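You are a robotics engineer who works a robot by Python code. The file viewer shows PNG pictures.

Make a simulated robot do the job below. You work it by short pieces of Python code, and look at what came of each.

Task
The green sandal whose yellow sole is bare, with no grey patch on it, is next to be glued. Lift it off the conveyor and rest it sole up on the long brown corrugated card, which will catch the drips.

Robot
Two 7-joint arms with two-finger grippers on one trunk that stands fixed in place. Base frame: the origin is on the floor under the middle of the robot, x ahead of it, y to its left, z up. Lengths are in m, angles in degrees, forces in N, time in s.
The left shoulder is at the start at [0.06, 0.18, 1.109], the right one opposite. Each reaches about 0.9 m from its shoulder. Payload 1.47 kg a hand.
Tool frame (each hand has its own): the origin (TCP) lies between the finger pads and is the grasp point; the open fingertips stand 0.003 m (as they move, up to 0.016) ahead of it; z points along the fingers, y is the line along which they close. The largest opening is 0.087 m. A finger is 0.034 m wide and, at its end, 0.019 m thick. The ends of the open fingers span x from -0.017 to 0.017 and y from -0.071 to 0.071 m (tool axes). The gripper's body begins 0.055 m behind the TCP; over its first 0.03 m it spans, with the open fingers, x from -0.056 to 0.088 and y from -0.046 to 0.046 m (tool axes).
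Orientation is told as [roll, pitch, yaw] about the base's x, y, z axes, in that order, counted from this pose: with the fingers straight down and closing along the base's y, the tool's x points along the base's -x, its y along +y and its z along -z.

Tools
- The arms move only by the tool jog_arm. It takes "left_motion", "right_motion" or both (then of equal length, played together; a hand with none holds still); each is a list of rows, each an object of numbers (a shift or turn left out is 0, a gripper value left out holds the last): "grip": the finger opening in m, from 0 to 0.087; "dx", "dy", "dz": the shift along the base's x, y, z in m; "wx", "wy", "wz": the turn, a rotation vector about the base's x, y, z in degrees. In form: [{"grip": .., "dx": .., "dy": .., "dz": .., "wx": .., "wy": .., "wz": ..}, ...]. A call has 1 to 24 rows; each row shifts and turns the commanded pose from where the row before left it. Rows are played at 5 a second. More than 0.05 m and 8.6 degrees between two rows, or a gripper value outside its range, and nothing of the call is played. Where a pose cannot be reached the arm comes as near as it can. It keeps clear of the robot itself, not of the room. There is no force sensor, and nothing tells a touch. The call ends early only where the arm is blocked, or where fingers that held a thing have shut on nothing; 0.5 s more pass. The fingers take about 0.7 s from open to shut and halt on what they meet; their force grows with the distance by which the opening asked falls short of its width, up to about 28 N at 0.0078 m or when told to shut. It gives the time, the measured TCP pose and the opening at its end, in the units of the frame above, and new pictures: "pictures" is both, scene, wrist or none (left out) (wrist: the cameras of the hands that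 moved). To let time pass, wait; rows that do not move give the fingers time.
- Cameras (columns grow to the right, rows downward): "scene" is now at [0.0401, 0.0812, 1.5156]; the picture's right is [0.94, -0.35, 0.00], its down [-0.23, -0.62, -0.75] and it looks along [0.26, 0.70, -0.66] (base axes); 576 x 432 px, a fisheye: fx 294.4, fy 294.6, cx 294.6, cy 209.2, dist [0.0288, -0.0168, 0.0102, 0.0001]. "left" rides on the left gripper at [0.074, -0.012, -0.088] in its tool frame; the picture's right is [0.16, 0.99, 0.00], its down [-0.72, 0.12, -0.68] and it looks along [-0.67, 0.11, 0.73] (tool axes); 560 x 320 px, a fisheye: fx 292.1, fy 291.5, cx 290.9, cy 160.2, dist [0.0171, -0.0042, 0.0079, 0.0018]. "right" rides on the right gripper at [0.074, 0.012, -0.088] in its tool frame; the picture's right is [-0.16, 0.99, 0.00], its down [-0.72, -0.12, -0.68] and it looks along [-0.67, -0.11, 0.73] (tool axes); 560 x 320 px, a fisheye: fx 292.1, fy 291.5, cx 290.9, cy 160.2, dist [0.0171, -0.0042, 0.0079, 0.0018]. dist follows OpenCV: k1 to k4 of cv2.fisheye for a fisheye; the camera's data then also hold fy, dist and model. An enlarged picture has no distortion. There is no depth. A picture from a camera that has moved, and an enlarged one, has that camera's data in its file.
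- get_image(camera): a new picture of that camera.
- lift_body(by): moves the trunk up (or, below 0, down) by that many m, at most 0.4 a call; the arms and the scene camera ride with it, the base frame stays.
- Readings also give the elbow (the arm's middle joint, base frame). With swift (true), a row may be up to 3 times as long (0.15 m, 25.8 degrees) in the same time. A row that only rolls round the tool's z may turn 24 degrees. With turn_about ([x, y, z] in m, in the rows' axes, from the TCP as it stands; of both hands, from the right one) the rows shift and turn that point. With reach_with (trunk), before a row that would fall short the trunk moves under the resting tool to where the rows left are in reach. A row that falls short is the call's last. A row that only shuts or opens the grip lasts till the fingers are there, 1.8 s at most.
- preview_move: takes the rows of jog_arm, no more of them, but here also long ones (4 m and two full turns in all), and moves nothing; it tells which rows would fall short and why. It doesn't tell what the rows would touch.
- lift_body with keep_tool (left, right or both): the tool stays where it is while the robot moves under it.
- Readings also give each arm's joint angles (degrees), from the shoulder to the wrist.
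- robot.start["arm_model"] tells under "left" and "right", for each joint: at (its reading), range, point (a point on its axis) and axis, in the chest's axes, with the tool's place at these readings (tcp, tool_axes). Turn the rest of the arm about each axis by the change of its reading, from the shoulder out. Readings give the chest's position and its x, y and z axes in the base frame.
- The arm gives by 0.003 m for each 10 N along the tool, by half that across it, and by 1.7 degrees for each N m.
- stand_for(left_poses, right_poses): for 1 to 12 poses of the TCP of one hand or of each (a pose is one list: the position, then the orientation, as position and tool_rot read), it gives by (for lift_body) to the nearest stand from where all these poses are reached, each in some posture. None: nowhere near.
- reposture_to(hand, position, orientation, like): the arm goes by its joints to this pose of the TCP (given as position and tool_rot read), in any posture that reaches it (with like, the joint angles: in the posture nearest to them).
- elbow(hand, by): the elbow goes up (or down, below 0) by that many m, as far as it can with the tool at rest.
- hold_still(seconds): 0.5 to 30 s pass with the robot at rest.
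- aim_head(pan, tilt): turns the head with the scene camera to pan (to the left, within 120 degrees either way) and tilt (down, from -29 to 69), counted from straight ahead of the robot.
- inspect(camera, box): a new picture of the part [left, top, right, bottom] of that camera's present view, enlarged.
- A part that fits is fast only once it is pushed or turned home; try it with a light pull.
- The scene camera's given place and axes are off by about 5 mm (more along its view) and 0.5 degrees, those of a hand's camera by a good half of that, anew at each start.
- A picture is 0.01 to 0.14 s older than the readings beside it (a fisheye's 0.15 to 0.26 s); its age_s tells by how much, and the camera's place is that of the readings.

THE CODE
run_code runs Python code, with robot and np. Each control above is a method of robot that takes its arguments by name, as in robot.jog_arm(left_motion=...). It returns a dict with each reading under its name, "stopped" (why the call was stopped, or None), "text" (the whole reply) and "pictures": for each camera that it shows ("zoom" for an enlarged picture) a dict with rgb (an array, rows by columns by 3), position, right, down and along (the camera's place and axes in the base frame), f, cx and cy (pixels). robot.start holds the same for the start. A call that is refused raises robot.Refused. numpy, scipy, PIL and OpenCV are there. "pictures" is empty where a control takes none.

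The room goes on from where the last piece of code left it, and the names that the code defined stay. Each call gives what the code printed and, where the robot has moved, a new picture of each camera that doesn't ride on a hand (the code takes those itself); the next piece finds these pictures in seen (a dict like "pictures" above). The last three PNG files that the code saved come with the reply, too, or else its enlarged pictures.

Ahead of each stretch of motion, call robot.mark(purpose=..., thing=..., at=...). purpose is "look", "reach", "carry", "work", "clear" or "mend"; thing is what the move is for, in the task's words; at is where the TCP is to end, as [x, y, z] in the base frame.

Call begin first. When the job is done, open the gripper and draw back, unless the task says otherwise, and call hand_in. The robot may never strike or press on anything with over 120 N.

Request:
begin()

```text
The code runs in /workdir/runs/start0.
time_s: 0.0
left_position: [0.351, 0.5245, 1.1317]
left_tool_rot: [0.0, 0.0, -0.1]
left_finger_gap: 0.0867
left_joint angles: [39.9, 1.8, -0.7, 101.8, -16.8, 64.1, -34.9]
left_elbow: [0.0976, 0.3352, 1.4374]
right_position: [0.5379, 0.0095, 1.0527]
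right_tool_rot: [-0.1, -0.1, 0.0]
right_finger_gap: 0.0868
right_joint angles: [-27.9, 38.2, -4.0, 94.4, -18.7, 57.4, 36.1]
right_elbow: [0.2867, -0.1594, 1.3955]
trunk travel left (down, up): [-0.108, 0.122]
chest position: [0.0306, 0.0009, 1.1074]
chest axes: [[1.0, 0.0, 0.0], [0.0, 1.0, 0.0], [0.0, 0.0, 1.0]]
head pan, tilt: [69.7, 41.5]
at 0 s; pictures: scene
```

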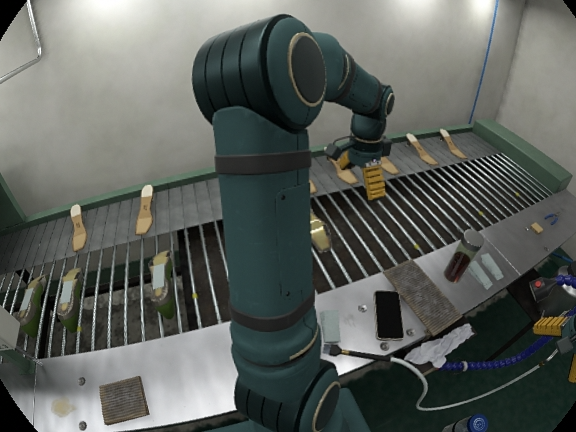

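```python
from PIL import Image
import cv2
def save(p,name,scale=1):
    im=Image.fromarray(p['rgb'])
    if scale!=1: im=im.resize((int(im.width*scale),int(im.height*scale)),Image.LANCZOS)
    im.save(name)
print(robot.start.keys())
print(robot.start['arm_model'])
s=robot.get_image(camera='scene')['pictures']['scene']
print({k:v for k,v in s.items() if k!='rgb'})
l=robot.get_image(camera='left')['pictures']['left']
r=robot.get_image(camera='right')['pictures']['right']
print({k:v for k,v in l.items() if k!='rgb'})
save(s,'s.png',2.5);save(l,'l.png',2);save(r,'r.png',2)
```

```text
dict_keys(['stopped', 'text', 'time_s', 'left_position', 'left_tool_rot', 'left_finger_gap', 'left_joint angles', 'left_elbow', 'right_position', 'right_tool_rot', 'right_finger_gap', 'right_joint angles', 'right_elbow', 'trunk travel left (down, up)', 'chest position', 'chest axes', 'head pan, tilt', 'pictures', 'arm_model'])
{'left': {'at': [39.94, 1.79, -0.7, 101.76, -16.79, 64.08, -34.9], 'range': [[-129.0, 129.0], [-84.0, 118.0], [-147.0, 147.0], [2.0, 147.0], [-164.0, 164.0], [-115.0, 115.0], [-172.0, 172.0]], 'point': [[0.03, 0.1229, -0.1556], [0.03, 0.1797, 0.0], [0.0326, 0.2192, 0.1018], [0.0672, 0.3339, 0.3298], [0.1532, 0.4071, 0.3151], [0.3217, 0.5246, 0.2152], [0.3217, 0.5246, 0.1452]], 'axis': [[0.0, 0.3429, 0.9394], [-0.642, 0.7202, -0.2629], [-0.024, -0.3616, -0.932], [-0.6514, 0.7129, -0.2598], [-0.7376, -0.5146, 0.4373], [-0.5722, 0.8201, -0.0001], [0.0, 0.0001, 1.0]], 'slides': [False, False, False, False, False, False, False], 'tcp': [0.3217, 0.5246, 0.0228], 'tool_axes': [[-1.0, 0.0, 0.0], [0.0, 1.0, -0.0001], [0.0, -0.0001, -1.0]]}, 'right': {'at': [-27.95, 38.21, -4.01, 94.44, -18.7, 57.43, 36.12], 'range': [[-129.0, 129.0], [-84.0, 118.0], [-147.0, 147.0], [2.0, 147.0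], [-164.0, 164.0], [-115.0, 115.0], [-172.0, 172.0]], 'point': [[0.03, -0.1229, -0.1556], [0.03, -0.1797, 0.0], [0.0897, -0.1794, 0.0915], [0.2561, -0.16, 0.2871], [0.3518, -0.105, 0.2591], [0.5074, 0.0086, 0.1362], [0.5074, 0.0086, 0.0662]], 'axis': [[0.0, 0.3429, -0.9394], [-0.4687, 0.8298, 0.3029], [0.5464, 0.0028, 0.8376], [-0.419, 0.8668, 0.2704], [0.6807, 0.4969, -0.5382], [-0.5895, 0.8077, 0.0001], [0.0, 0.0001, -1.0]], 'slides': [False, False, False, False, False, False, False], 'tcp': [0.5074, 0.0086, -0.0562], 'tool_axes': [[-1.0, 0.0, 0.0], [0.0, 1.0, 0.0001], [0.0, 0.0001, -1.0]]}}
{'position': array([0.0401, 0.0812, 1.5156]), 'right': array([ 0.9377, -0.3475,  0.    ]), 'down': array([-0.2302, -0.6214, -0.7489]), 'along': array([ 0.2602,  0.7022, -0.6627]), 'f': 294.4, 'cx': 294.6, 'cy': 209.2, 'fy': 294.6, 'dist': array([ 0.0288, -0.0168,  0.0102,  0.0001]), 'model': 'fisheye', 'age_s': 0.187}
{'position': array([0.2777, 0.5119, 1.2212]), 'right': array([-0.1582,  0.9874,  0.0017]), 'down': array([0.7233, 0.1147, 0.6809]), 'along': array([ 0.6721,  0.109 , -0.7324]), 'f': 292.1, 'cx': 290.9, 'cy': 160.2, 'fy': 291.5, 'dist': array([ 0.0171, -0.0042,  0.0079,  0.0018]), 'model': 'fisheye', 'age_s': 0.184}
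at 0 s; pictures: s.png, l.png, r.png
```

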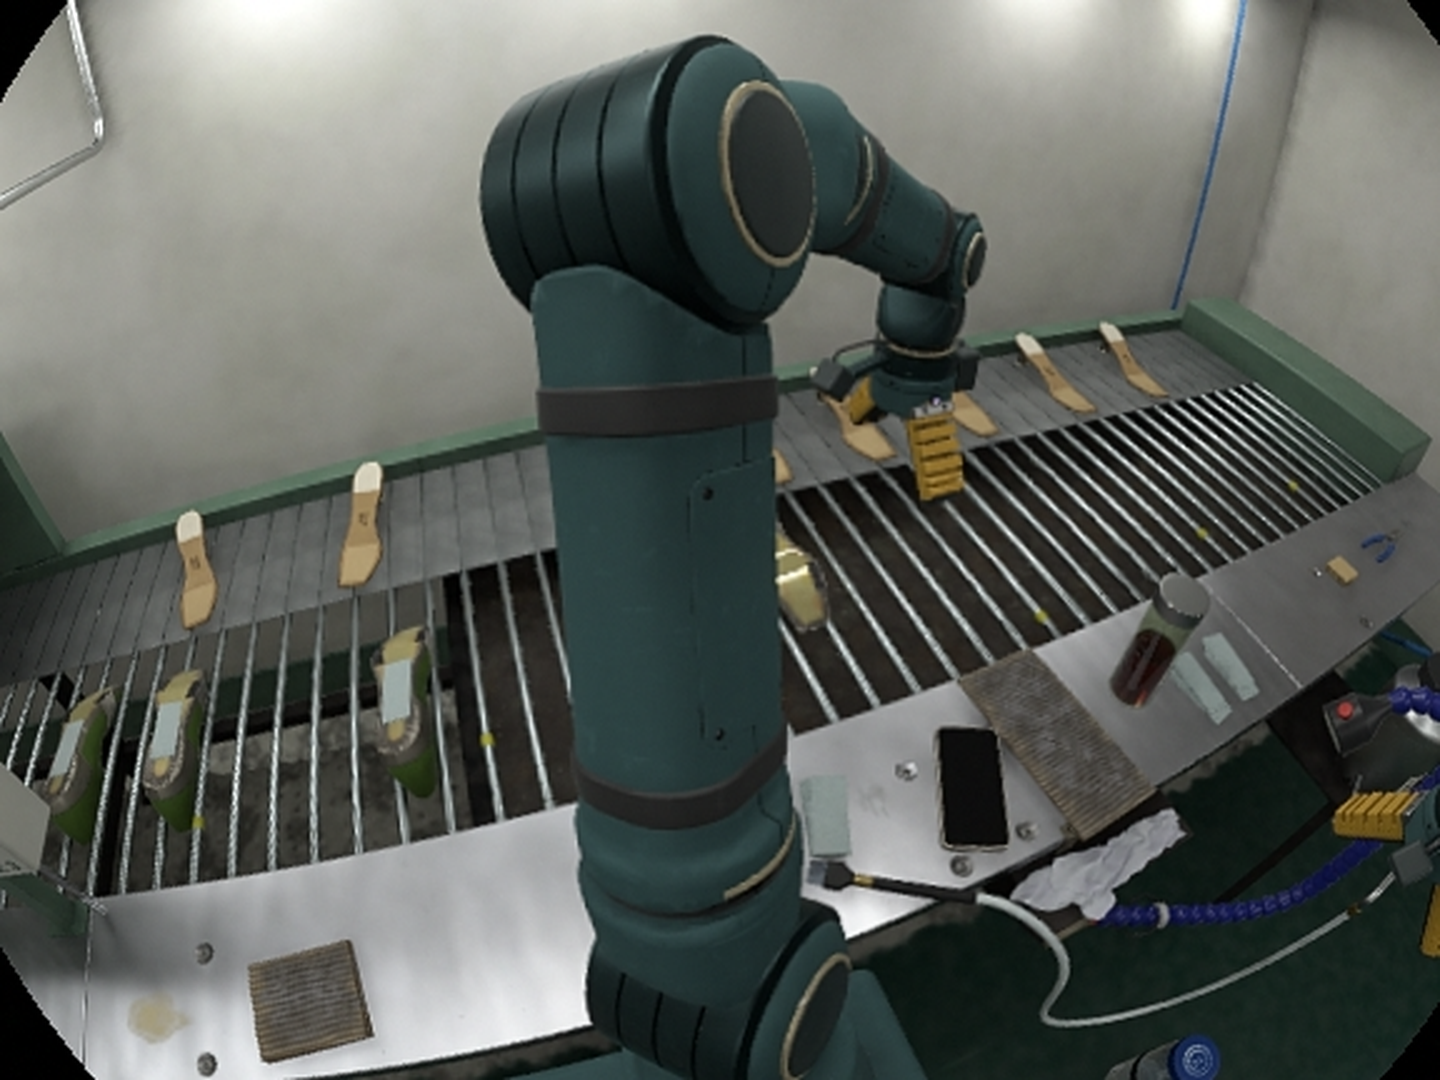

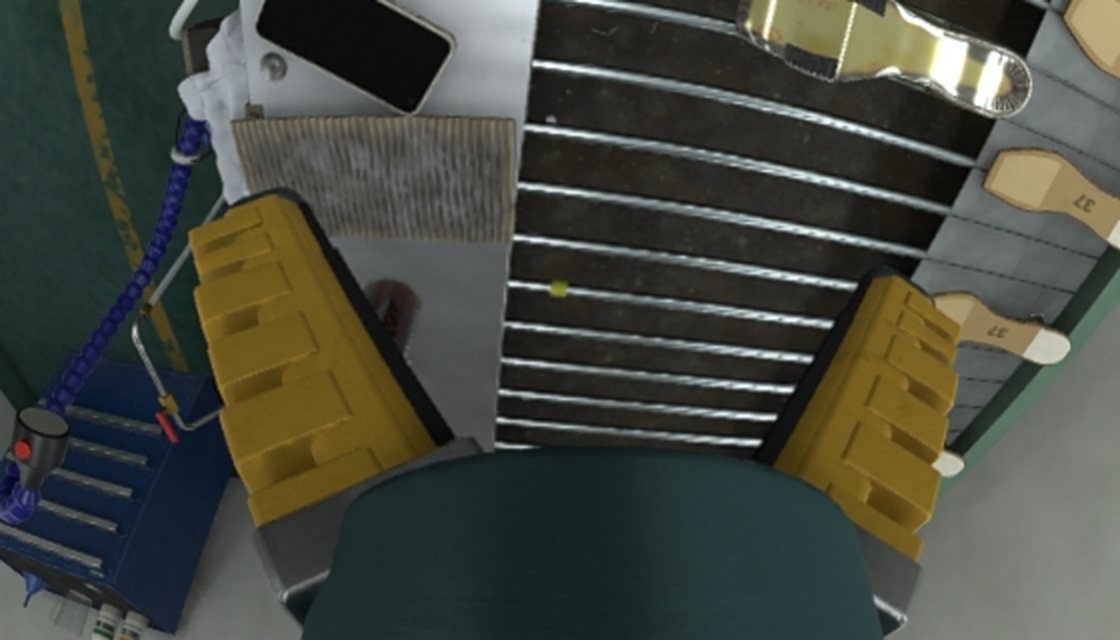

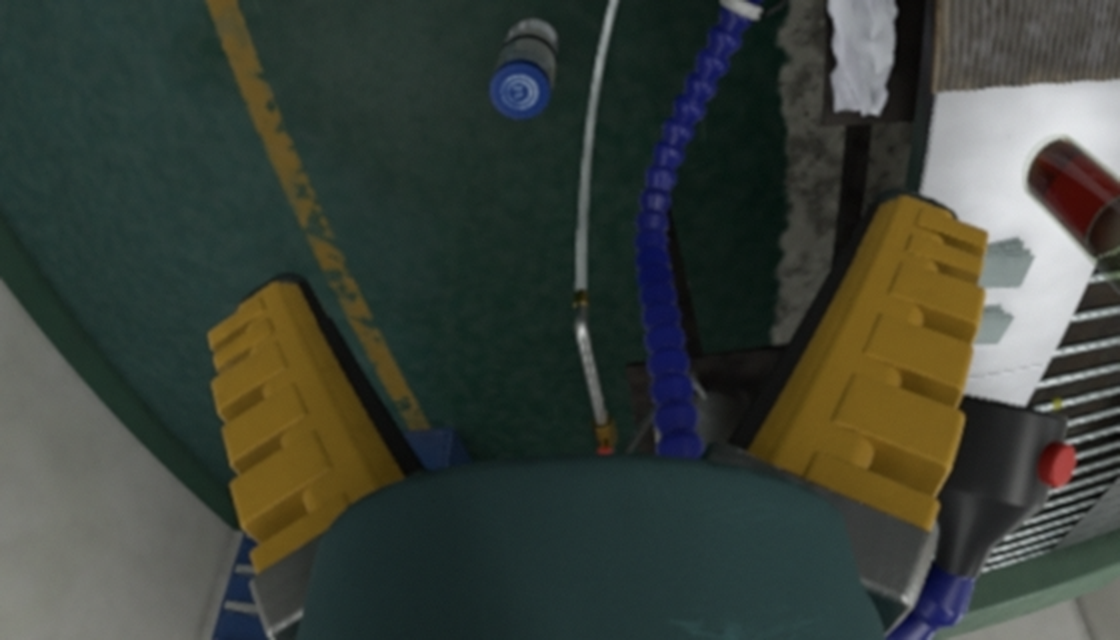

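```python
z1=robot.inspect(camera='left',box=[350,0,550,115])['pictures']['zoom']
z2=robot.inspect(camera='scene',box=[280,180,380,280])['pictures']['zoom']
z3=robot.inspect(camera='scene',box=[0,230,200,380])['pictures']['zoom']
for z in (z1,z2,z3): print(z['rgb'].shape,{k:v for k,v in z.items() if k!='rgb'})
save(z1,'z1.png');save(z2,'z2.png');save(z3,'z3.png')
```

```text
(560, 560, 3) {'position': array([0.2777, 0.5119, 1.2212]), 'right': array([-0.1582,  0.9874,  0.0017]), 'down': array([0.7233, 0.1147, 0.6809]), 'along': array([ 0.6721,  0.109 , -0.7324]), 'f': 476.9, 'cx': -98.7, 'cy': 521.4, 'age_s': 0.184}
(576, 576, 3) {'position': array([0.0401, 0.0812, 1.5156]), 'right': array([ 0.9377, -0.3475,  0.    ]), 'down': array([-0.2302, -0.6214, -0.7489]), 'along': array([ 0.2602,  0.7022, -0.6627]), 'f': 1627.9, 'cx': 82.0, 'cy': 166.4, 'age_s': 0.187}
(576, 576, 3) {'position': array([0.0401, 0.0812, 1.5156]), 'right': array([ 0.9377, -0.3475,  0.    ]), 'down': array([-0.2302, -0.6214, -0.7489]), 'along': array([ 0.2602,  0.7022, -0.6627]), 'f': 278.0, 'cx': 596.0, 'cy': -20.4, 'age_s': 0.187}
at 0 s; pictures: z1.png, z2.png, z3.png
```

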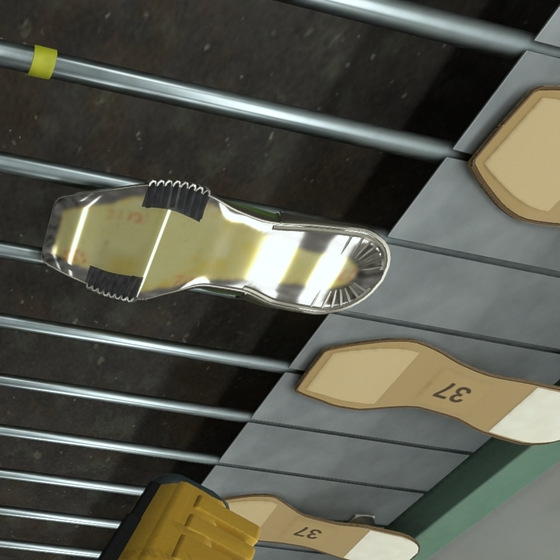

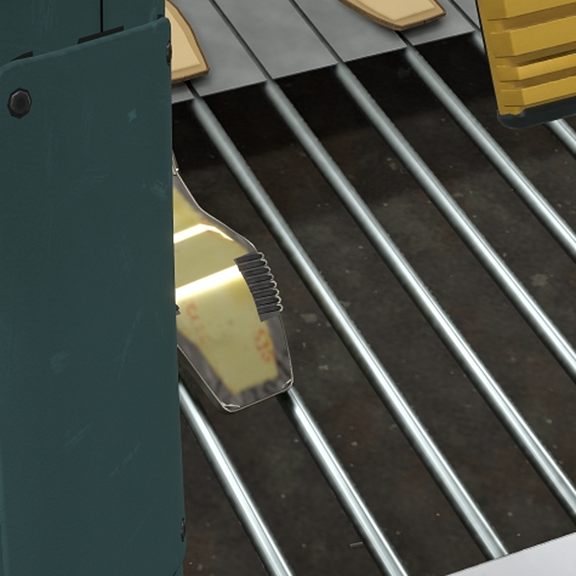

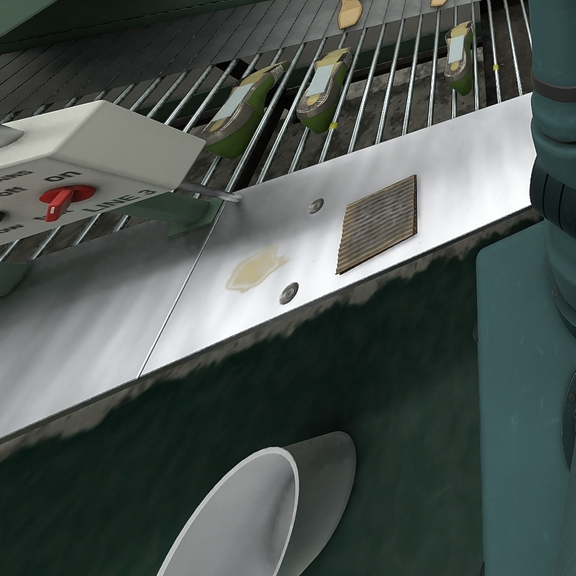

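```python
def insp(cam,box):
    return robot.inspect(camera=cam,box=box)['pictures']['zoom']
za=insp('scene',[135,240,190,325])
zb=insp('scene',[10,255,100,345])
try:
    zc=insp('left',[200,0,560,20])
    print({k:v for k,v in zc.items() if k!='rgb'})
    save(zc,'zc.png',2)
except Exception as e: print(e)
save(za,'za.png',1.5);save(zb,'zb.png',1.5)
```

```text
{'position': array([0.2777, 0.5119, 1.2212]), 'right': array([-0.1582,  0.9874,  0.0017]), 'down': array([0.7233, 0.1147, 0.6809]), 'along': array([ 0.6721,  0.109 , -0.7324]), 'f': 304.9, 'cx': 108.8, 'cy': 496.2, 'age_s': 0.184}
at 0 s; pictures: zc.png, za.png, zb.png
```

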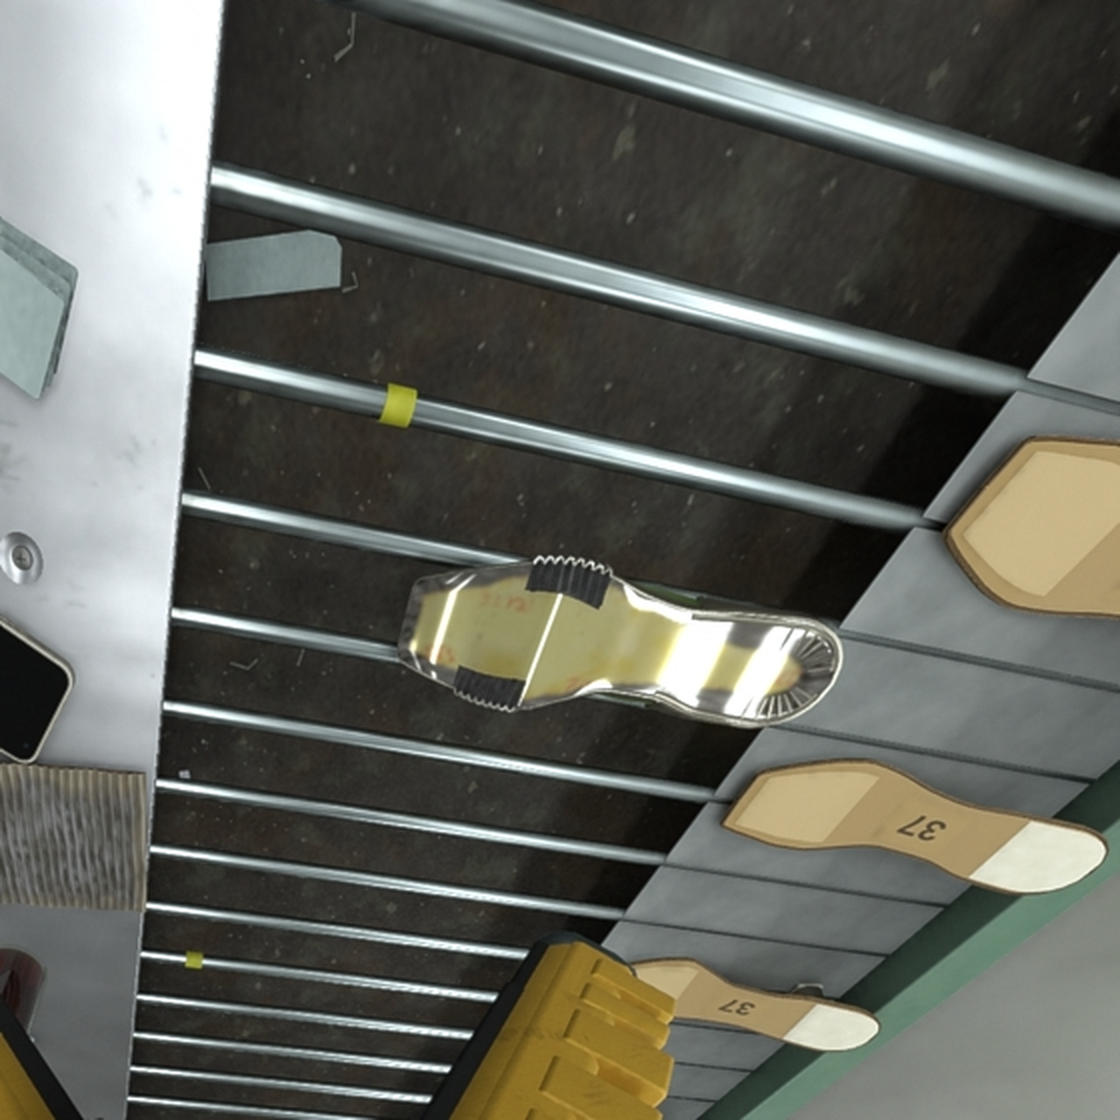

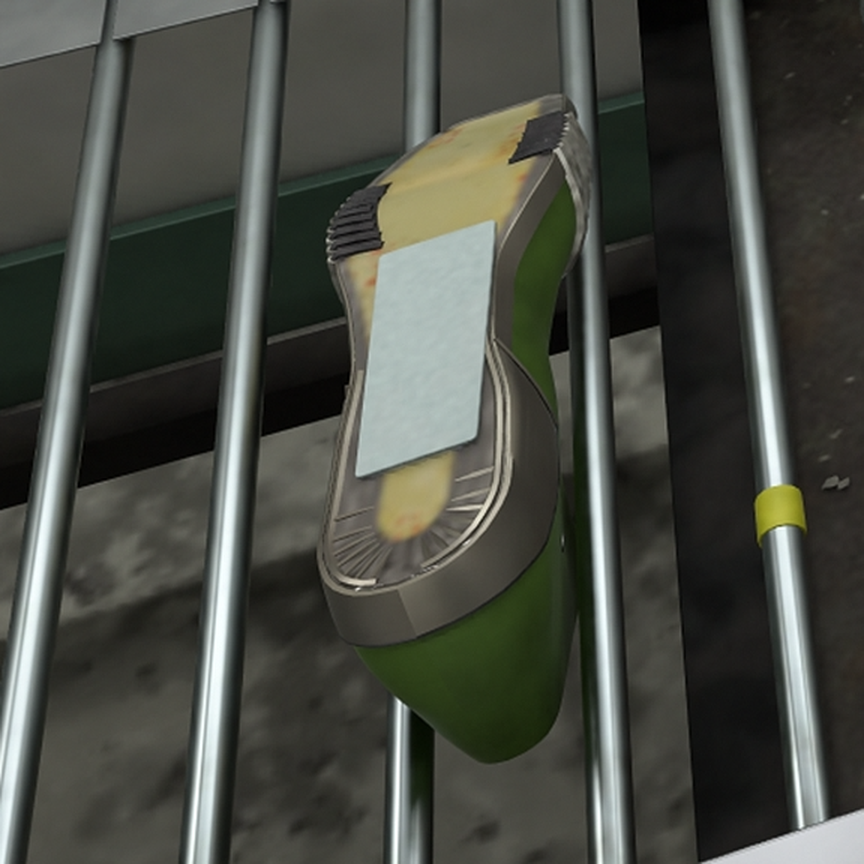

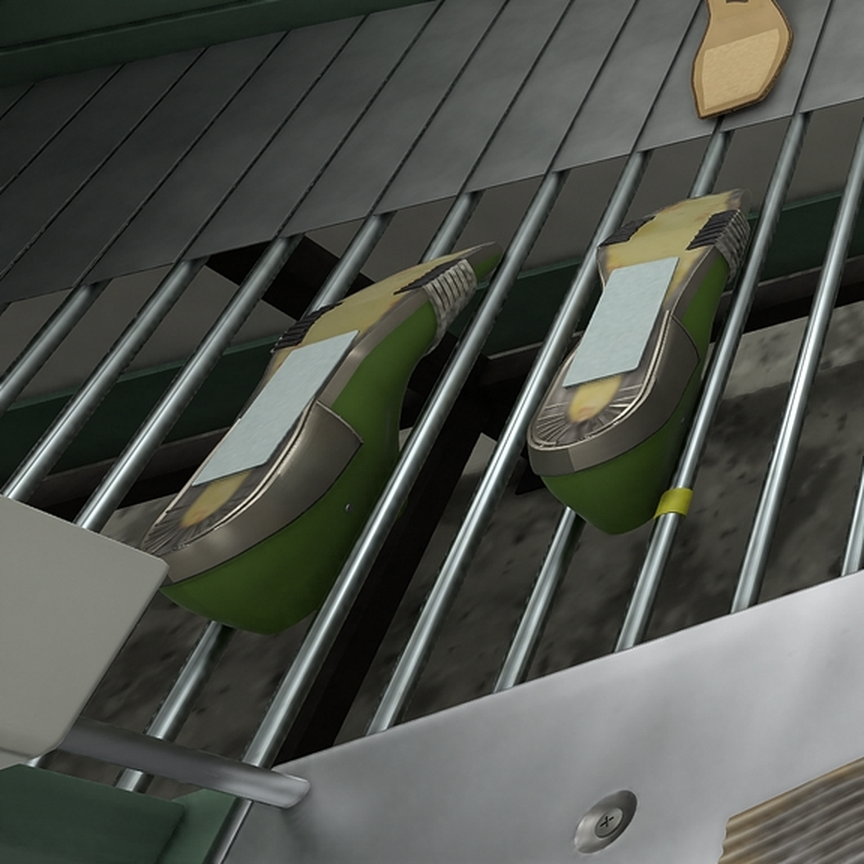

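```python
def ray(p,u,v):
    if p.get('model')=='fisheye':
        K=np.array([[p['f'],0,p['cx']],[0,p['fy'],p['cy']],[0,0,1]])
        x,y=cv2.fisheye.undistortPoints(np.array([[[u,v]]],float),K,np.array(p['dist'],float))[0,0]
    else:
        x=(u-p['cx'])/p['f'];y=(v-p['cy'])/p['f']
    d=x*np.array(p['right'])+y*np.array(p['down'])+np.array(p['along'])
    return np.array(p['position']),d/np.linalg.norm(d)
def proj(p,P):
    P=np.atleast_2d(P)-np.array(p['position'])
    c=np.stack([P@p['right'],P@p['down'],P@p['along']],1)
    if p.get('model')=='fisheye':
        r=np.hypot(c[:,0],c[:,1]);th=np.arctan2(r,c[:,2]);k=p['dist']
        td=th*(1+k[0]*th**2+k[1]*th**4+k[2]*th**6+k[3]*th**8)
        return np.stack([p['cx']+p['f']*td*c[:,0]/r,p['cy']+p['fy']*td*c[:,1]/r],1)
    return np.stack([p['cx']+p['f']*c[:,0]/c[:,2],p['cy']+p['f']*c[:,1]/c[:,2]],1)
def tri(*rs):
    A=np.zeros((3,3));b=np.zeros(3)
    for o,d in rs:
        M=np.eye(3)-np.outer(d,d);A+=M;b+=M@o
    P=np.linalg.solve(A,b)
    return P.round(4),[round(float(np.linalg.norm(np.cross(P-o,d))),4) for o,d in rs]
def onz(r,z):
    o,d=r;return (o+d*(z-o[2])/d[2]).round(4)
sc=insp('scene',[360,240,480,360])
lc=insp('left',[105,0,285,130])
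ls=insp('left',[365,0,520,60])
save(sc,'sc.png',2);save(lc,'lc.png',2);save(ls,'ls.png',2)
```

```text
at 0 s; pictures: sc.png, lc.png, ls.png
```

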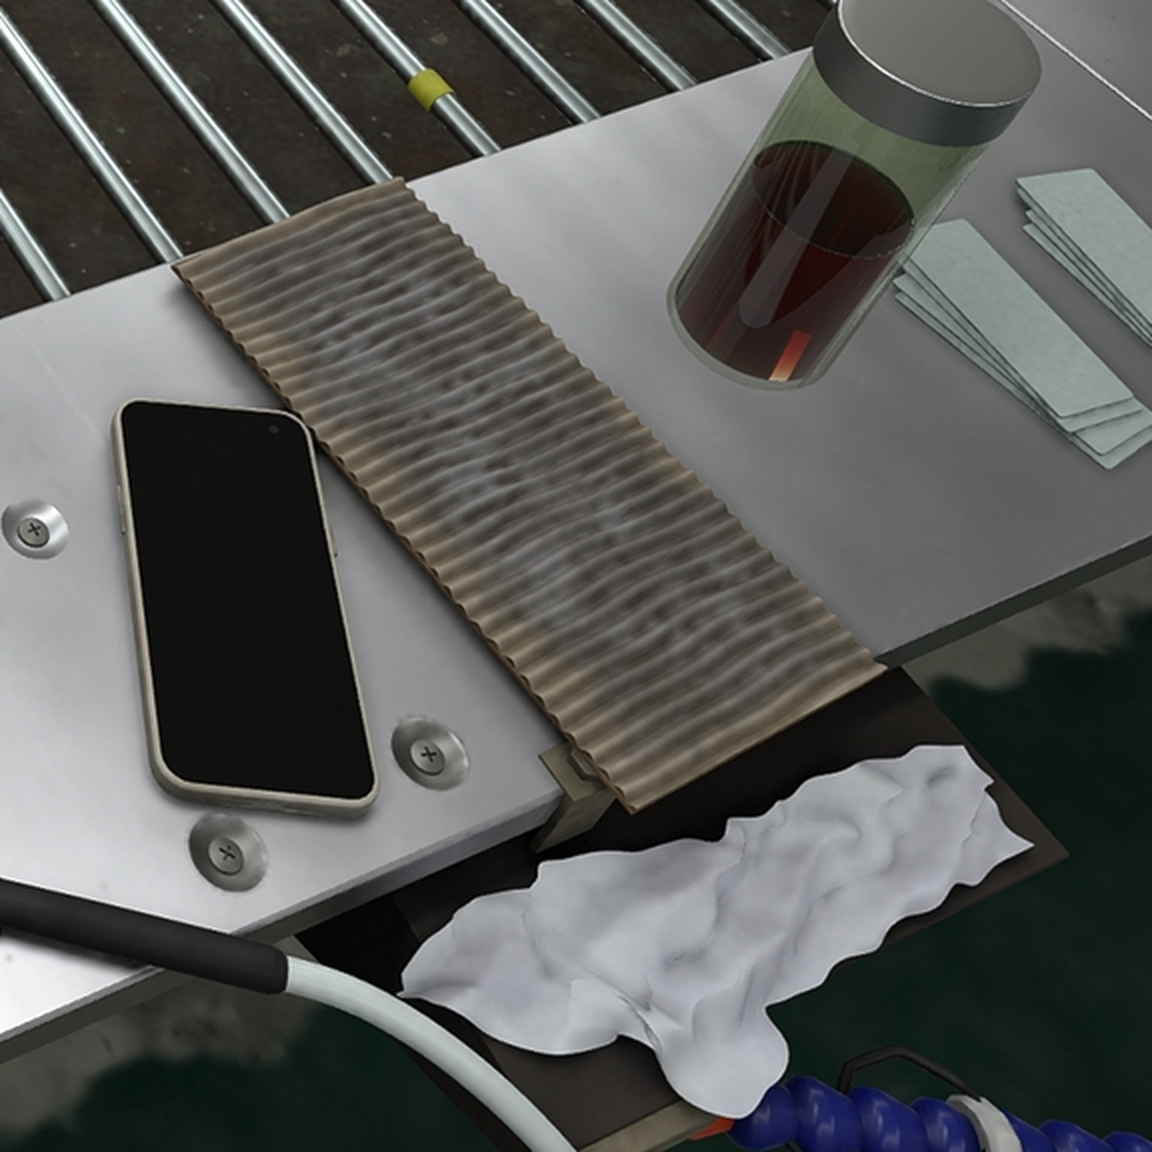

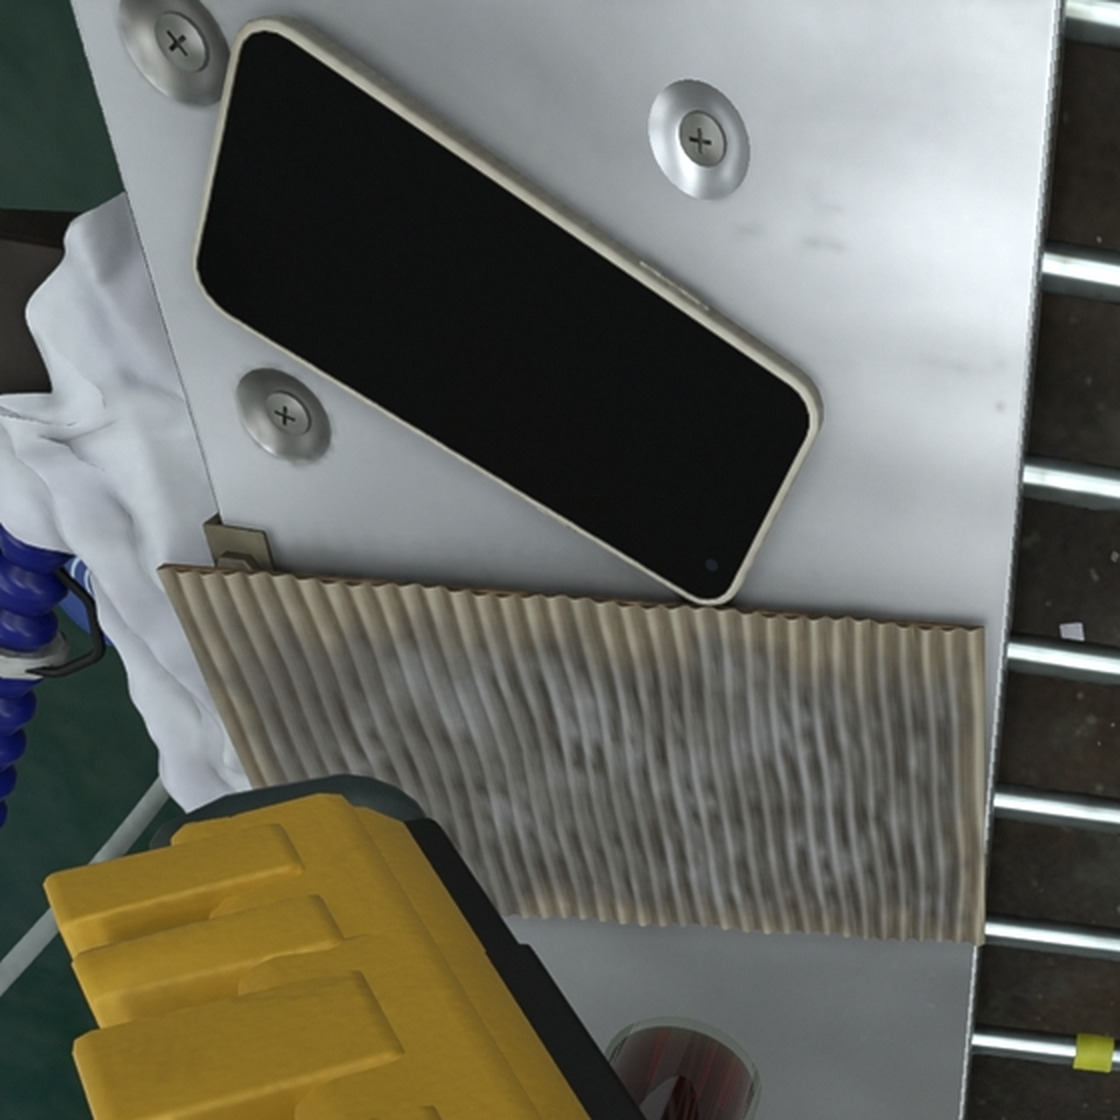

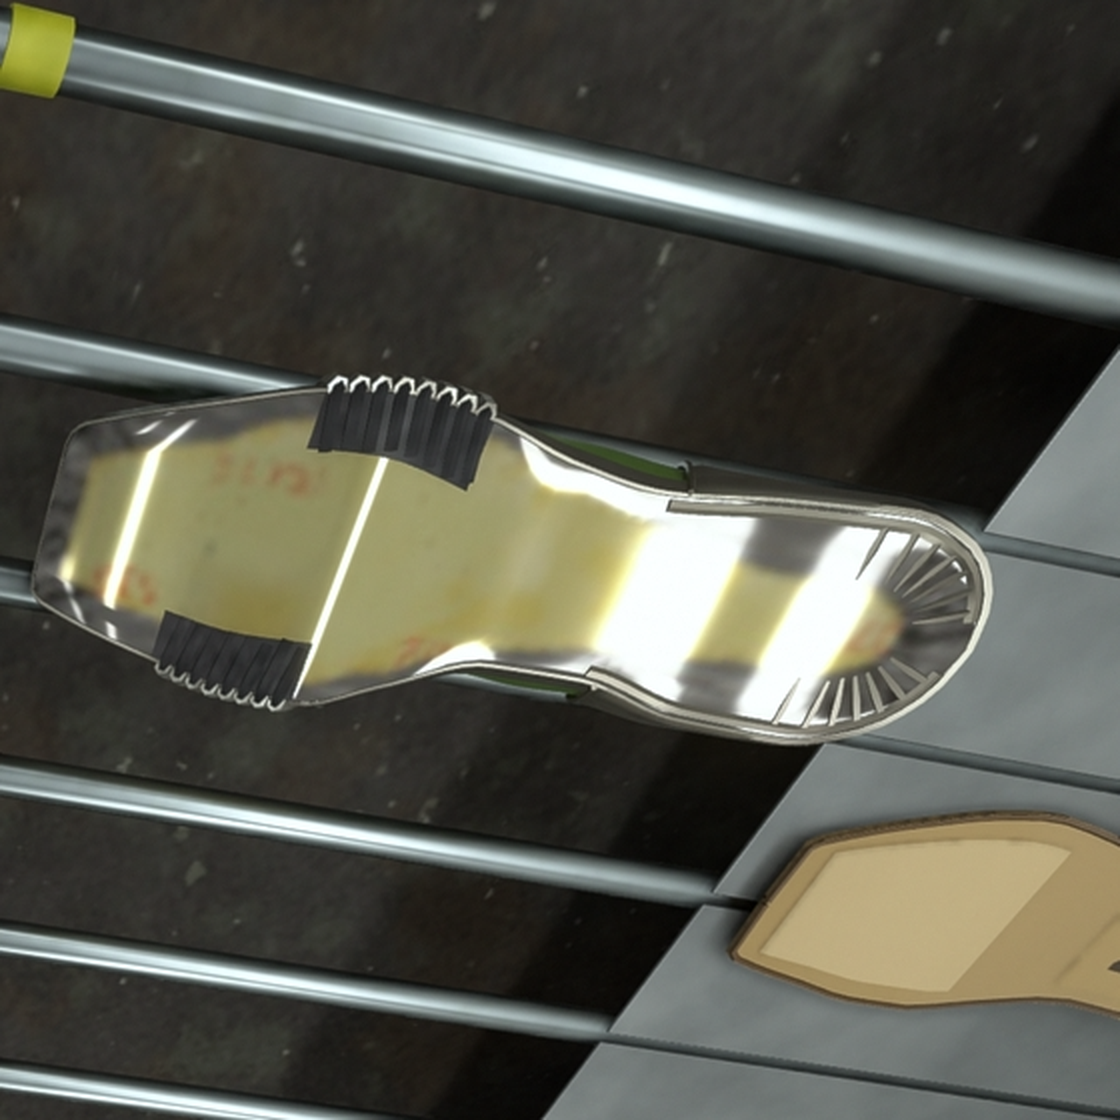

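```python
def R2(p,u,v,s=2): return ray(p,(u+.5)/s-.5,(v+.5)/s-.5)
pairs={'screw1':((34,529),(700,140)),'screw2':((429,755),(285,415)),'screw3':((226,852),(179,42)),
'card_fl':((173,266),(984,628)),'card_fr':((402,178),(984,944)),'card_nl':((634,809),(160,567)),'phonecam':((274,429),(712,565)),'tape':((430,88),(1093,1052))}
for k,(a,b) in pairs.items(): print(k,tri(R2(sc,*a),R2(lc,*b)))
ss=insp('scene',[295,205,345,255])
save(ss,'ss.png',2)
```

```text
screw1 (array([0.3603, 0.4015, 0.7709]), [0.0061, 0.0061])
screw2 (array([0.4506, 0.2732, 0.7681]), [0.006, 0.006])
screw3 (array([0.3603, 0.2704, 0.7705]), [0.006, 0.006])
card_fl (array([0.4815, 0.4878, 0.7733]), [0.0064, 0.0064])
card_fr (array([0.6184, 0.4985, 0.7602]), [0.006, 0.006])
card_nl (array([0.4993, 0.229 , 0.7802]), [0.0059, 0.0059])
phonecam (array([0.4718, 0.4013, 0.7788]), [0.006, 0.006])
tape (array([0.6853, 0.552 , 0.7389]), [0.0056, 0.0056])
at 0 s; pictures: ss.png
```

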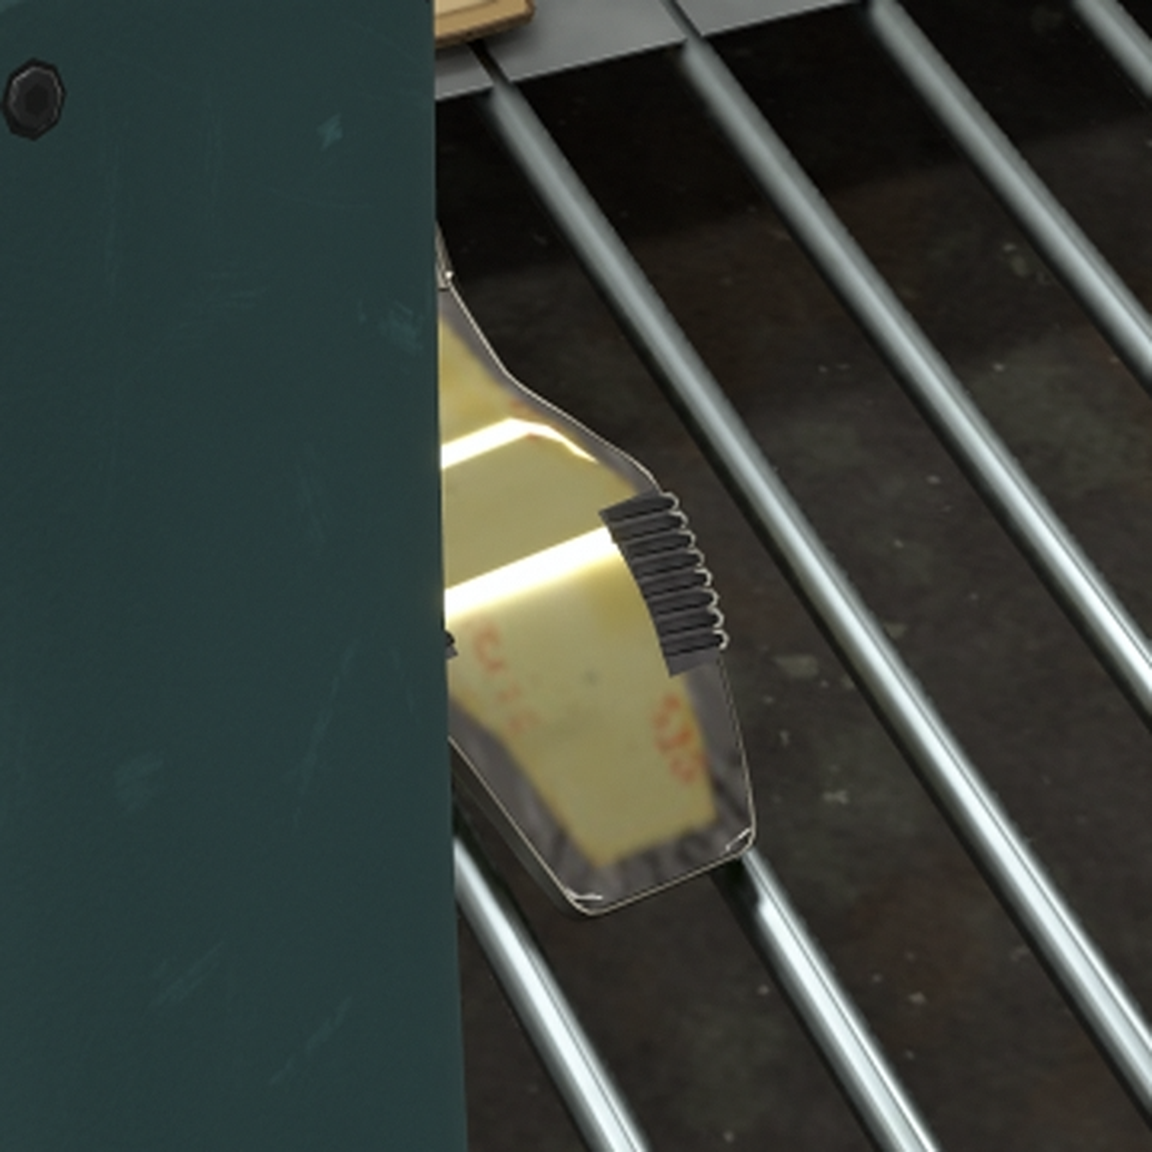

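```python
sp={'strapA':((600,512),(311,643)),'strapB':((669,675),(166,610)),'toeR':((752,848),(34,598)),'toeL':((590,913),(72,428)),'dot':((590,678),(210,547)),'strapC':((457,655),(308,447)),'cupR':((447,283),(590,688))}
for k,(a,b) in sp.items(): print(k,tri(R2(ss,*a),R2(ls,*b)))
rc=insp('right',[440,0,560,70])
save(rc,'rc.png',2)
```

```text
strapA (array([0.3656, 0.7126, 0.8185]), [0.0068, 0.0068])
strapB (array([0.3685, 0.6777, 0.7968]), [0.0066, 0.0066])
toeR (array([0.3787, 0.6488, 0.7634]), [0.0065, 0.0065])
toeL (array([0.3336, 0.6411, 0.7692]), [0.0072, 0.0072])
dot (array([0.3506, 0.6819, 0.7989]), [0.0067, 0.0067])
strapC (array([0.3227, 0.6937, 0.806 ]), [0.0067, 0.0067])
cupR (array([0.3613, 0.7918, 0.826 ]), [0.0065, 0.0065])
at 0 s; pictures: rc.png
```

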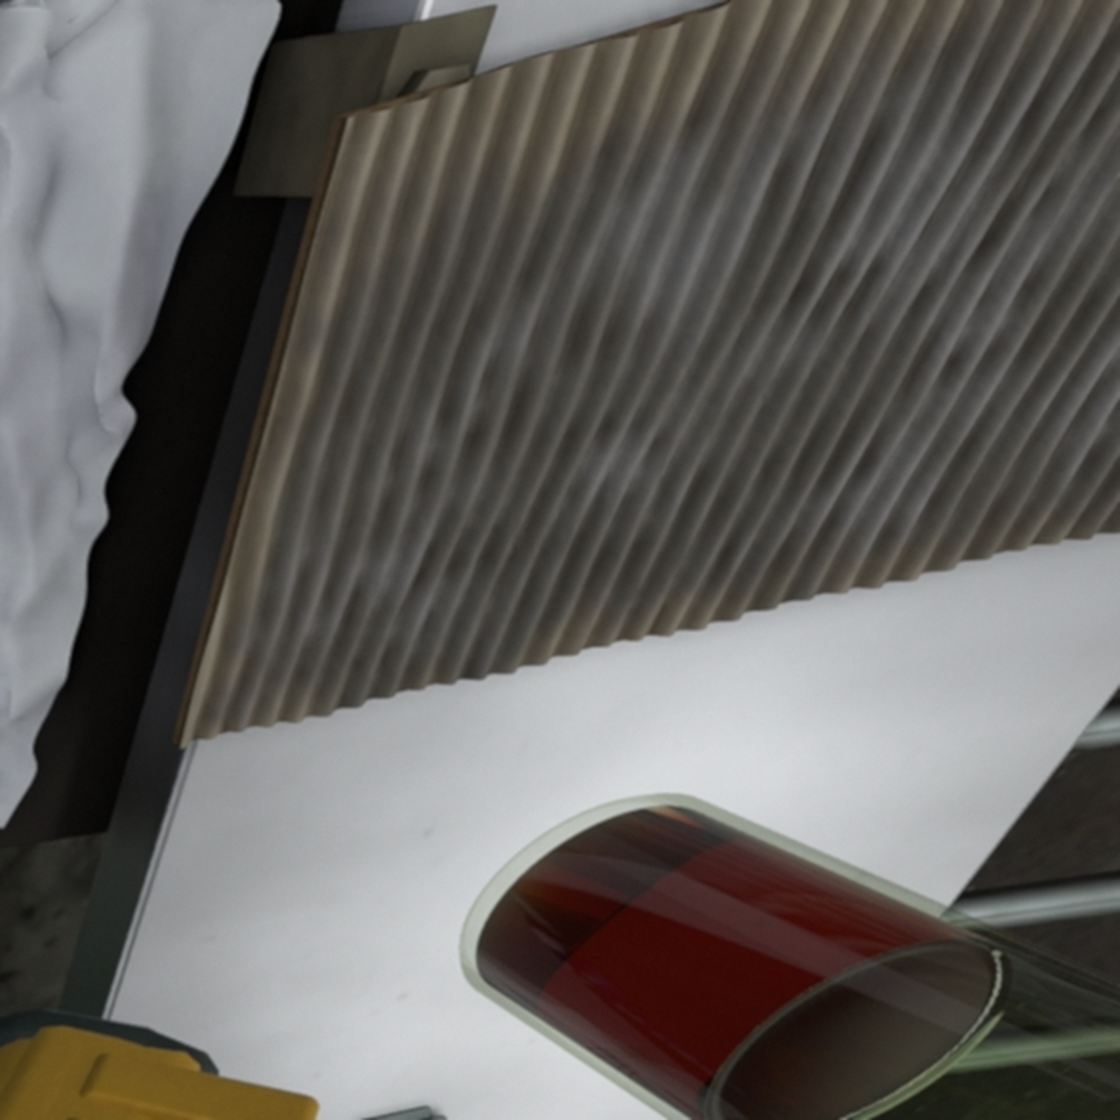

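```python
rd=insp('right',[400,0,560,8])
print({k:v for k,v in rd.items() if k!='rgb'})
save(rd,'rd.png',2)
print(proj(r,[[0.36,0.4,0.77],[0.45,0.273,0.77],[0.36,0.27,0.77],[0.48,0.487,0.77],[0.618,0.498,0.77],[0.35,0.7,0.8]]))
re=insp('right',[500,0,560,160])
save(re,'re.png',2)
```

```text
{'position': array([0.4646, 0.0204, 1.1412]), 'right': array([ 1.601e-01,  9.871e-01, -8.000e-04]), 'down': array([ 0.7246, -0.117 ,  0.6792]), 'along': array([ 0.6703, -0.1093, -0.734 ]), 'f': 534.0, 'cx': -230.5, 'cy': 676.3, 'age_s': 0.172}
[[ 563.7751042  -122.81075862]
 [ 488.05621431  -72.31434753]
 [ 485.62494363 -141.61462589]
 [ 591.6778451   -31.26279403]
 [ 576.56905751   47.12838843]
 [ 695.11298106  -83.46117091]]
at 0 s; pictures: rd.png, re.png
```

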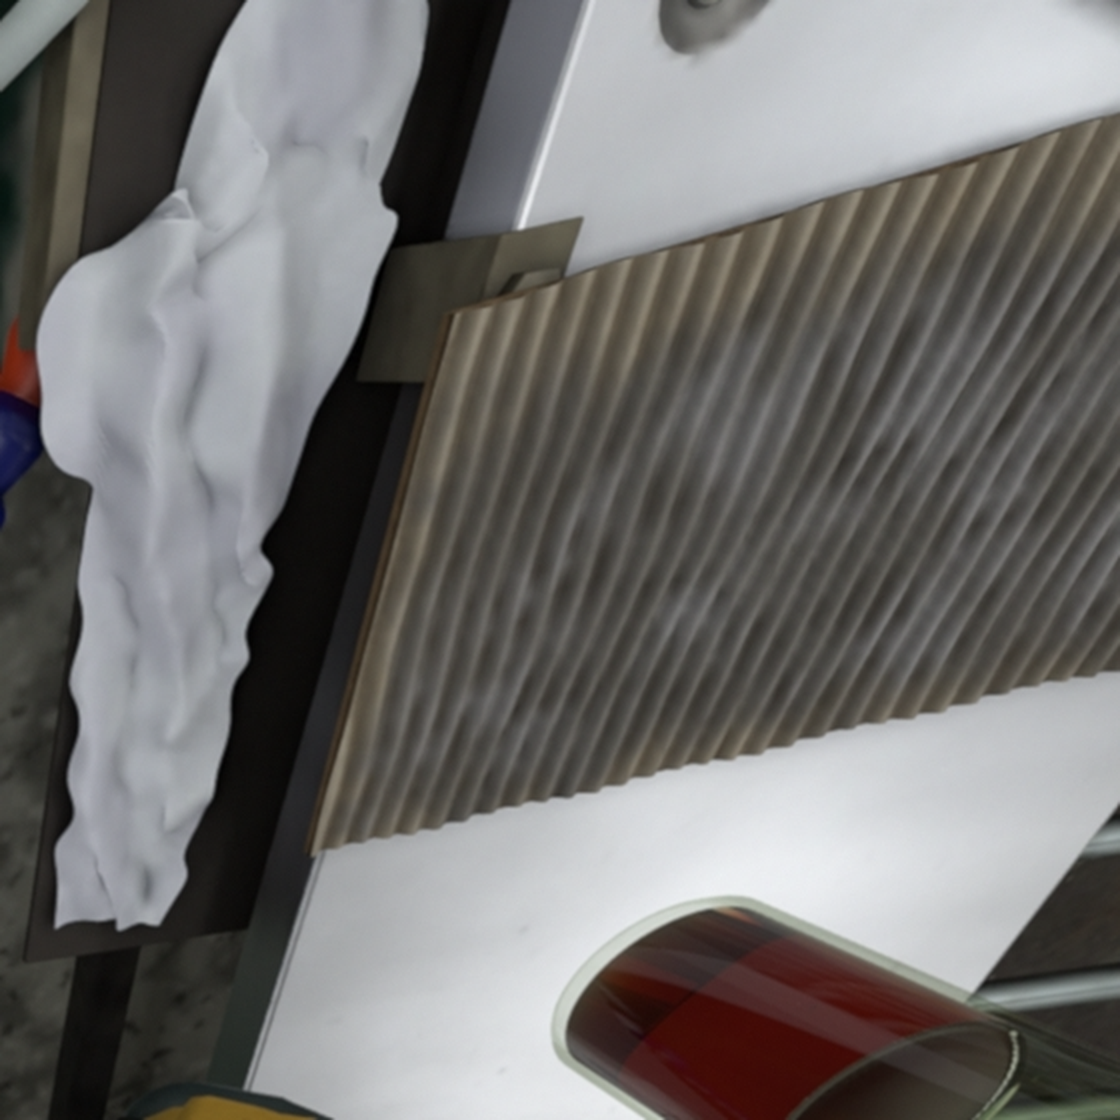

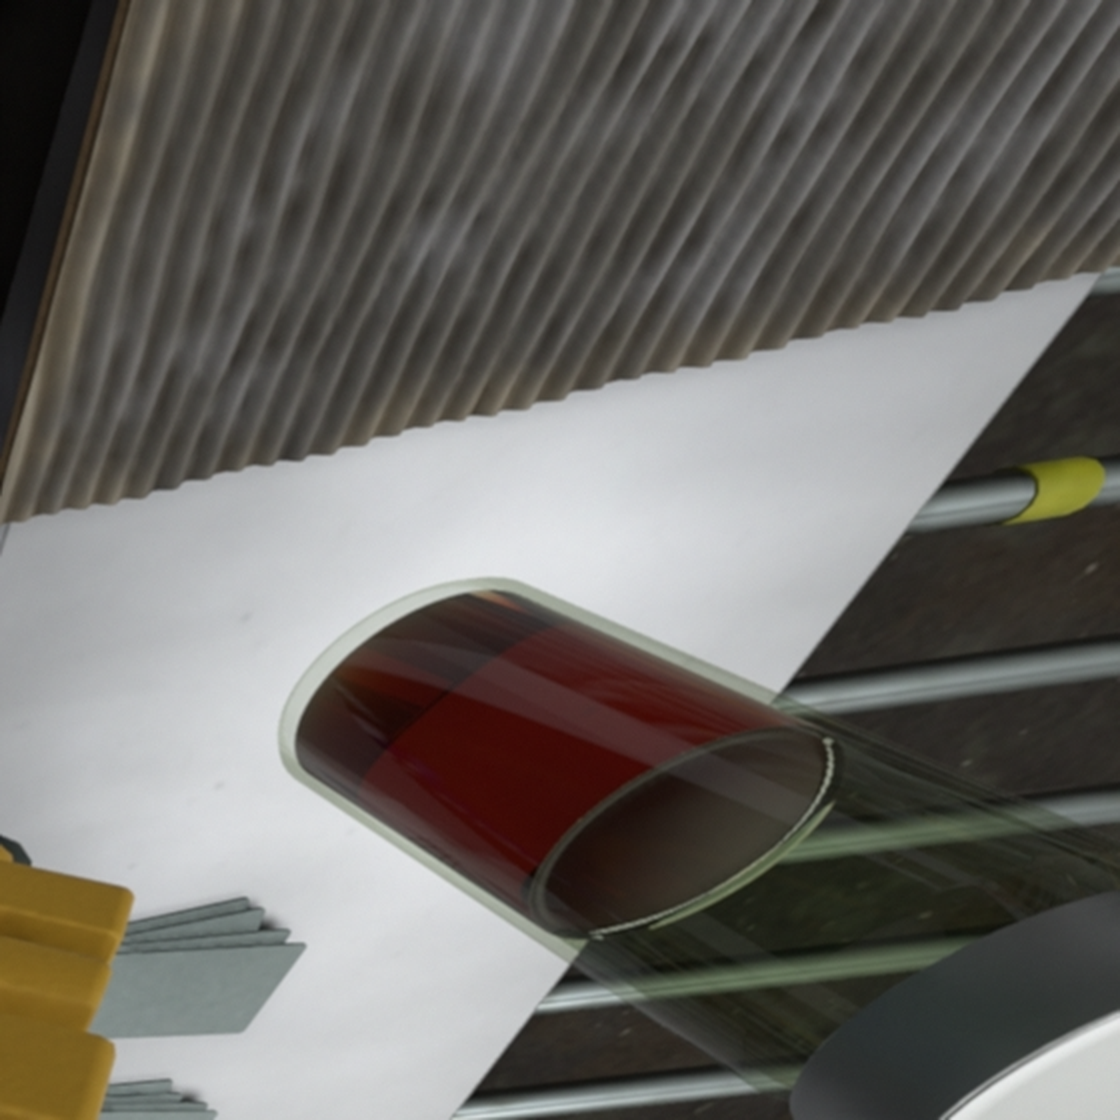

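```python
from scipy.optimize import least_squares
from scipy.spatial.transform import Rotation as Rot
obs=[]  # (name,cam,pic,u,v)
def add(name,cam,p,uv,s=2,w=1): obs.append((name,cam,p,(uv[0]+.5)/s-.5,(uv[1]+.5)/s-.5,w))
for k,(a,b) in pairs.items(): add(k,'scene',sc,a);add(k,'left',lc,b)
for k,(a,b) in sp.items():
    w=0.3 if k in('toeL','toeR','cupR') else 1
    add(k,'scene',ss,a,w=w);add(k,'left',ls,b,w=w)
add('card_nl','right',rd,(452,314));add('card_nr','right',rd,(315,852));add('card_nr','scene',sc,(886,667))
add('brk','right',rd,(582,217));add('brk','scene',sc,(539,754));add('brk','left',lc,(265,531))
add('tape','right',re,(1056,489),w=.3)
add('strip','right',re,(305,944),w=0.5);add('strip','scene',sc,(903,256),w=.0)
obs=[o for o in obs if o[0]!='strip']
cams=['scene','left','right']
def corr(p,e):
    B=np.stack([p['right'],p['down'],p['along']],1)
    B2=B@Rot.from_rotvec(e[3:]).as_matrix()
    q=dict(p);q['position']=np.array(p['position'])+B@e[:3];q['right'],q['down'],q['along']=B2.T
    return q
E={c:np.zeros(6) for c in cams}
def BA(planes=(),verbose=True):
    names=sorted({o[0] for o in obs})
    names=[n for n in names if sum(o[0]==n for o in obs)>1]
    ob=[o for o in obs if o[0] in names]
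    P0=np.array([tri(*[ray(o[2],o[3],o[4]) for o in ob if o[0]==n])[0] for n in names])
    loc=[]
    for o in ob:
        B=np.stack([o[2]['right'],o[2]['down'],o[2]['along']],1)
        loc.append((B,np.linalg.solve(B,ray(o[2],o[3],o[4])[1])))
    sig=np.concatenate([[.004,.004,.007]+[np.radians(.4)]*3]+[[.0022,.0022,.004]+[np.radians(.25)]*3]*2)
    def f(x):
        e=x[:18].reshape(3,6);P=x[18:].reshape(-1,3);res=list(x[:18]/sig)
        Rm=[Rot.from_rotvec(a[3:]).as_matrix() for a in e]
        for o,(B,dl) in zip(ob,loc):
            ci=cams.index(o[1]);pos=o[2]['position']+B@e[ci,:3];d=B@Rm[ci]@dl
            v=P[names.index(o[0])]-pos;v/=np.linalg.norm(v)
            res+=list(np.cross(v,d)/0.001*o[5])
        for pl,sg in planes:
            zz=np.array([P[names.index(n),2] for n in pl]);res+=list((zz-zz.mean())/sg)
        return np.array(res)
    sol=least_squares(f,np.concatenate([np.zeros(18),P0.ravel()]),x_scale=0.003)
    cov=np.linalg.inv(sol.jac.T@sol.jac);sd=np.sqrt(np.diag(cov))
    for i,c in enumerate(cams):
        E[c]=sol.x[6*i:6*i+6]
        if verbose: print(c,(E[c][:3]*1000).round(1),np.degrees(E[c][3:]).round(2))
    PT={n:sol.x[18+3*i:21+3*i] for i,n in enumerate(names)}
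    if verbose:
        print('cost',sol.cost)
        rr=sol.fun[18:18+3*len(ob)].reshape(-1,3)
        for i,n in enumerate(names): print(n,PT[n].round(4),(sd[18+3*i:21+3*i]*1000).round(1),[round(float(np.linalg.norm(rr[j])),1) for j,o in enumerate(ob) if o[0]==n])
    return PT
planes=[(['screw1','screw2','screw3'],.0003),(['card_fl','card_fr','card_nl','card_nr'],.002)]
PT=BA(planes)
```

```text
scene [-2.9  1.6  3.5] [ 0.27 -0.49  0.18]
left [-0.3  0.6 -0.1] [-0.13 -0.04  0.04]
right [0.1 0.4 0.4] [-0.02  0.01 -0.  ]
cost 7.472966292008367
brk [0.4792 0.265  0.7772] [2.8 2.2 4.4] [0.1, 0.6, 0.3]
card_fl [0.4719 0.4896 0.7838] [2.9 2.6 4.5] [0.2, 0.1]
card_fr [0.599  0.4987 0.7803] [3.6 2.8 4.6] [1.7, 0.9]
card_nl [0.4912 0.2356 0.787 ] [2.8 2.2 4.3] [0.6, 0.5, 0.1]
card_nr [0.6168 0.2451 0.7839] [3.5 2.5 4.7] [0.1, 0.1]
cupR [0.3615 0.8071 0.8132] [ 4.8 12.4 15.4] [0.1, 0.0]
dot [0.347  0.6864 0.7979] [2.8 4.2 6.2] [0.2, 0.1]
phonecam [0.4632 0.405  0.7879] [2.8 2.3 4.4] [0.2, 0.1]
screw1 [0.3551 0.4051 0.7761] [2.5 2.3 4.3] [0.5, 0.3]
screw2 [0.4431 0.2792 0.7761] [2.7 2.3 4.3] [0.3, 0.2]
screw3 [0.355  0.2758 0.7761] [2.5 2.2 4.3] [0.1, 0.0]
strapA [0.3624 0.7183 0.8161] [2.9 4.9 6.7] [0.0, 0.0]
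strapB [0.3644 0.681  0.7977] [2.8 4.2 6.1] [0.4, 0.2]
strapC [0.3197 0.7002 0.802 ] [2.7 4.4 6.2] [0.0, 0.0]
tape [0.6636 0.5498 0.7595] [4.3 3.2 5.1] [0.2, 0.0, 0.2]
toeL [0.3294 0.645  0.7695] [3.3 4.9 9.9] [0.2, 0.1]
toeR [0.3739 0.651  0.767 ] [ 3.8  5.2 10.6] [0.2, 0.1]
at 0 s; pictures: none, as the robot has not moved
```

```python
o1=insp('scene',[10,272,55,340]);o2=insp('scene',[50,265,90,335])
save(o1,'o1.png',2);save(o2,'o2.png',2)
lt=insp('left',[380,0,460,45])
save(za,'za.png',2)
```

```text
at 0 s; pictures: o1.png, o2.png, za.png
```

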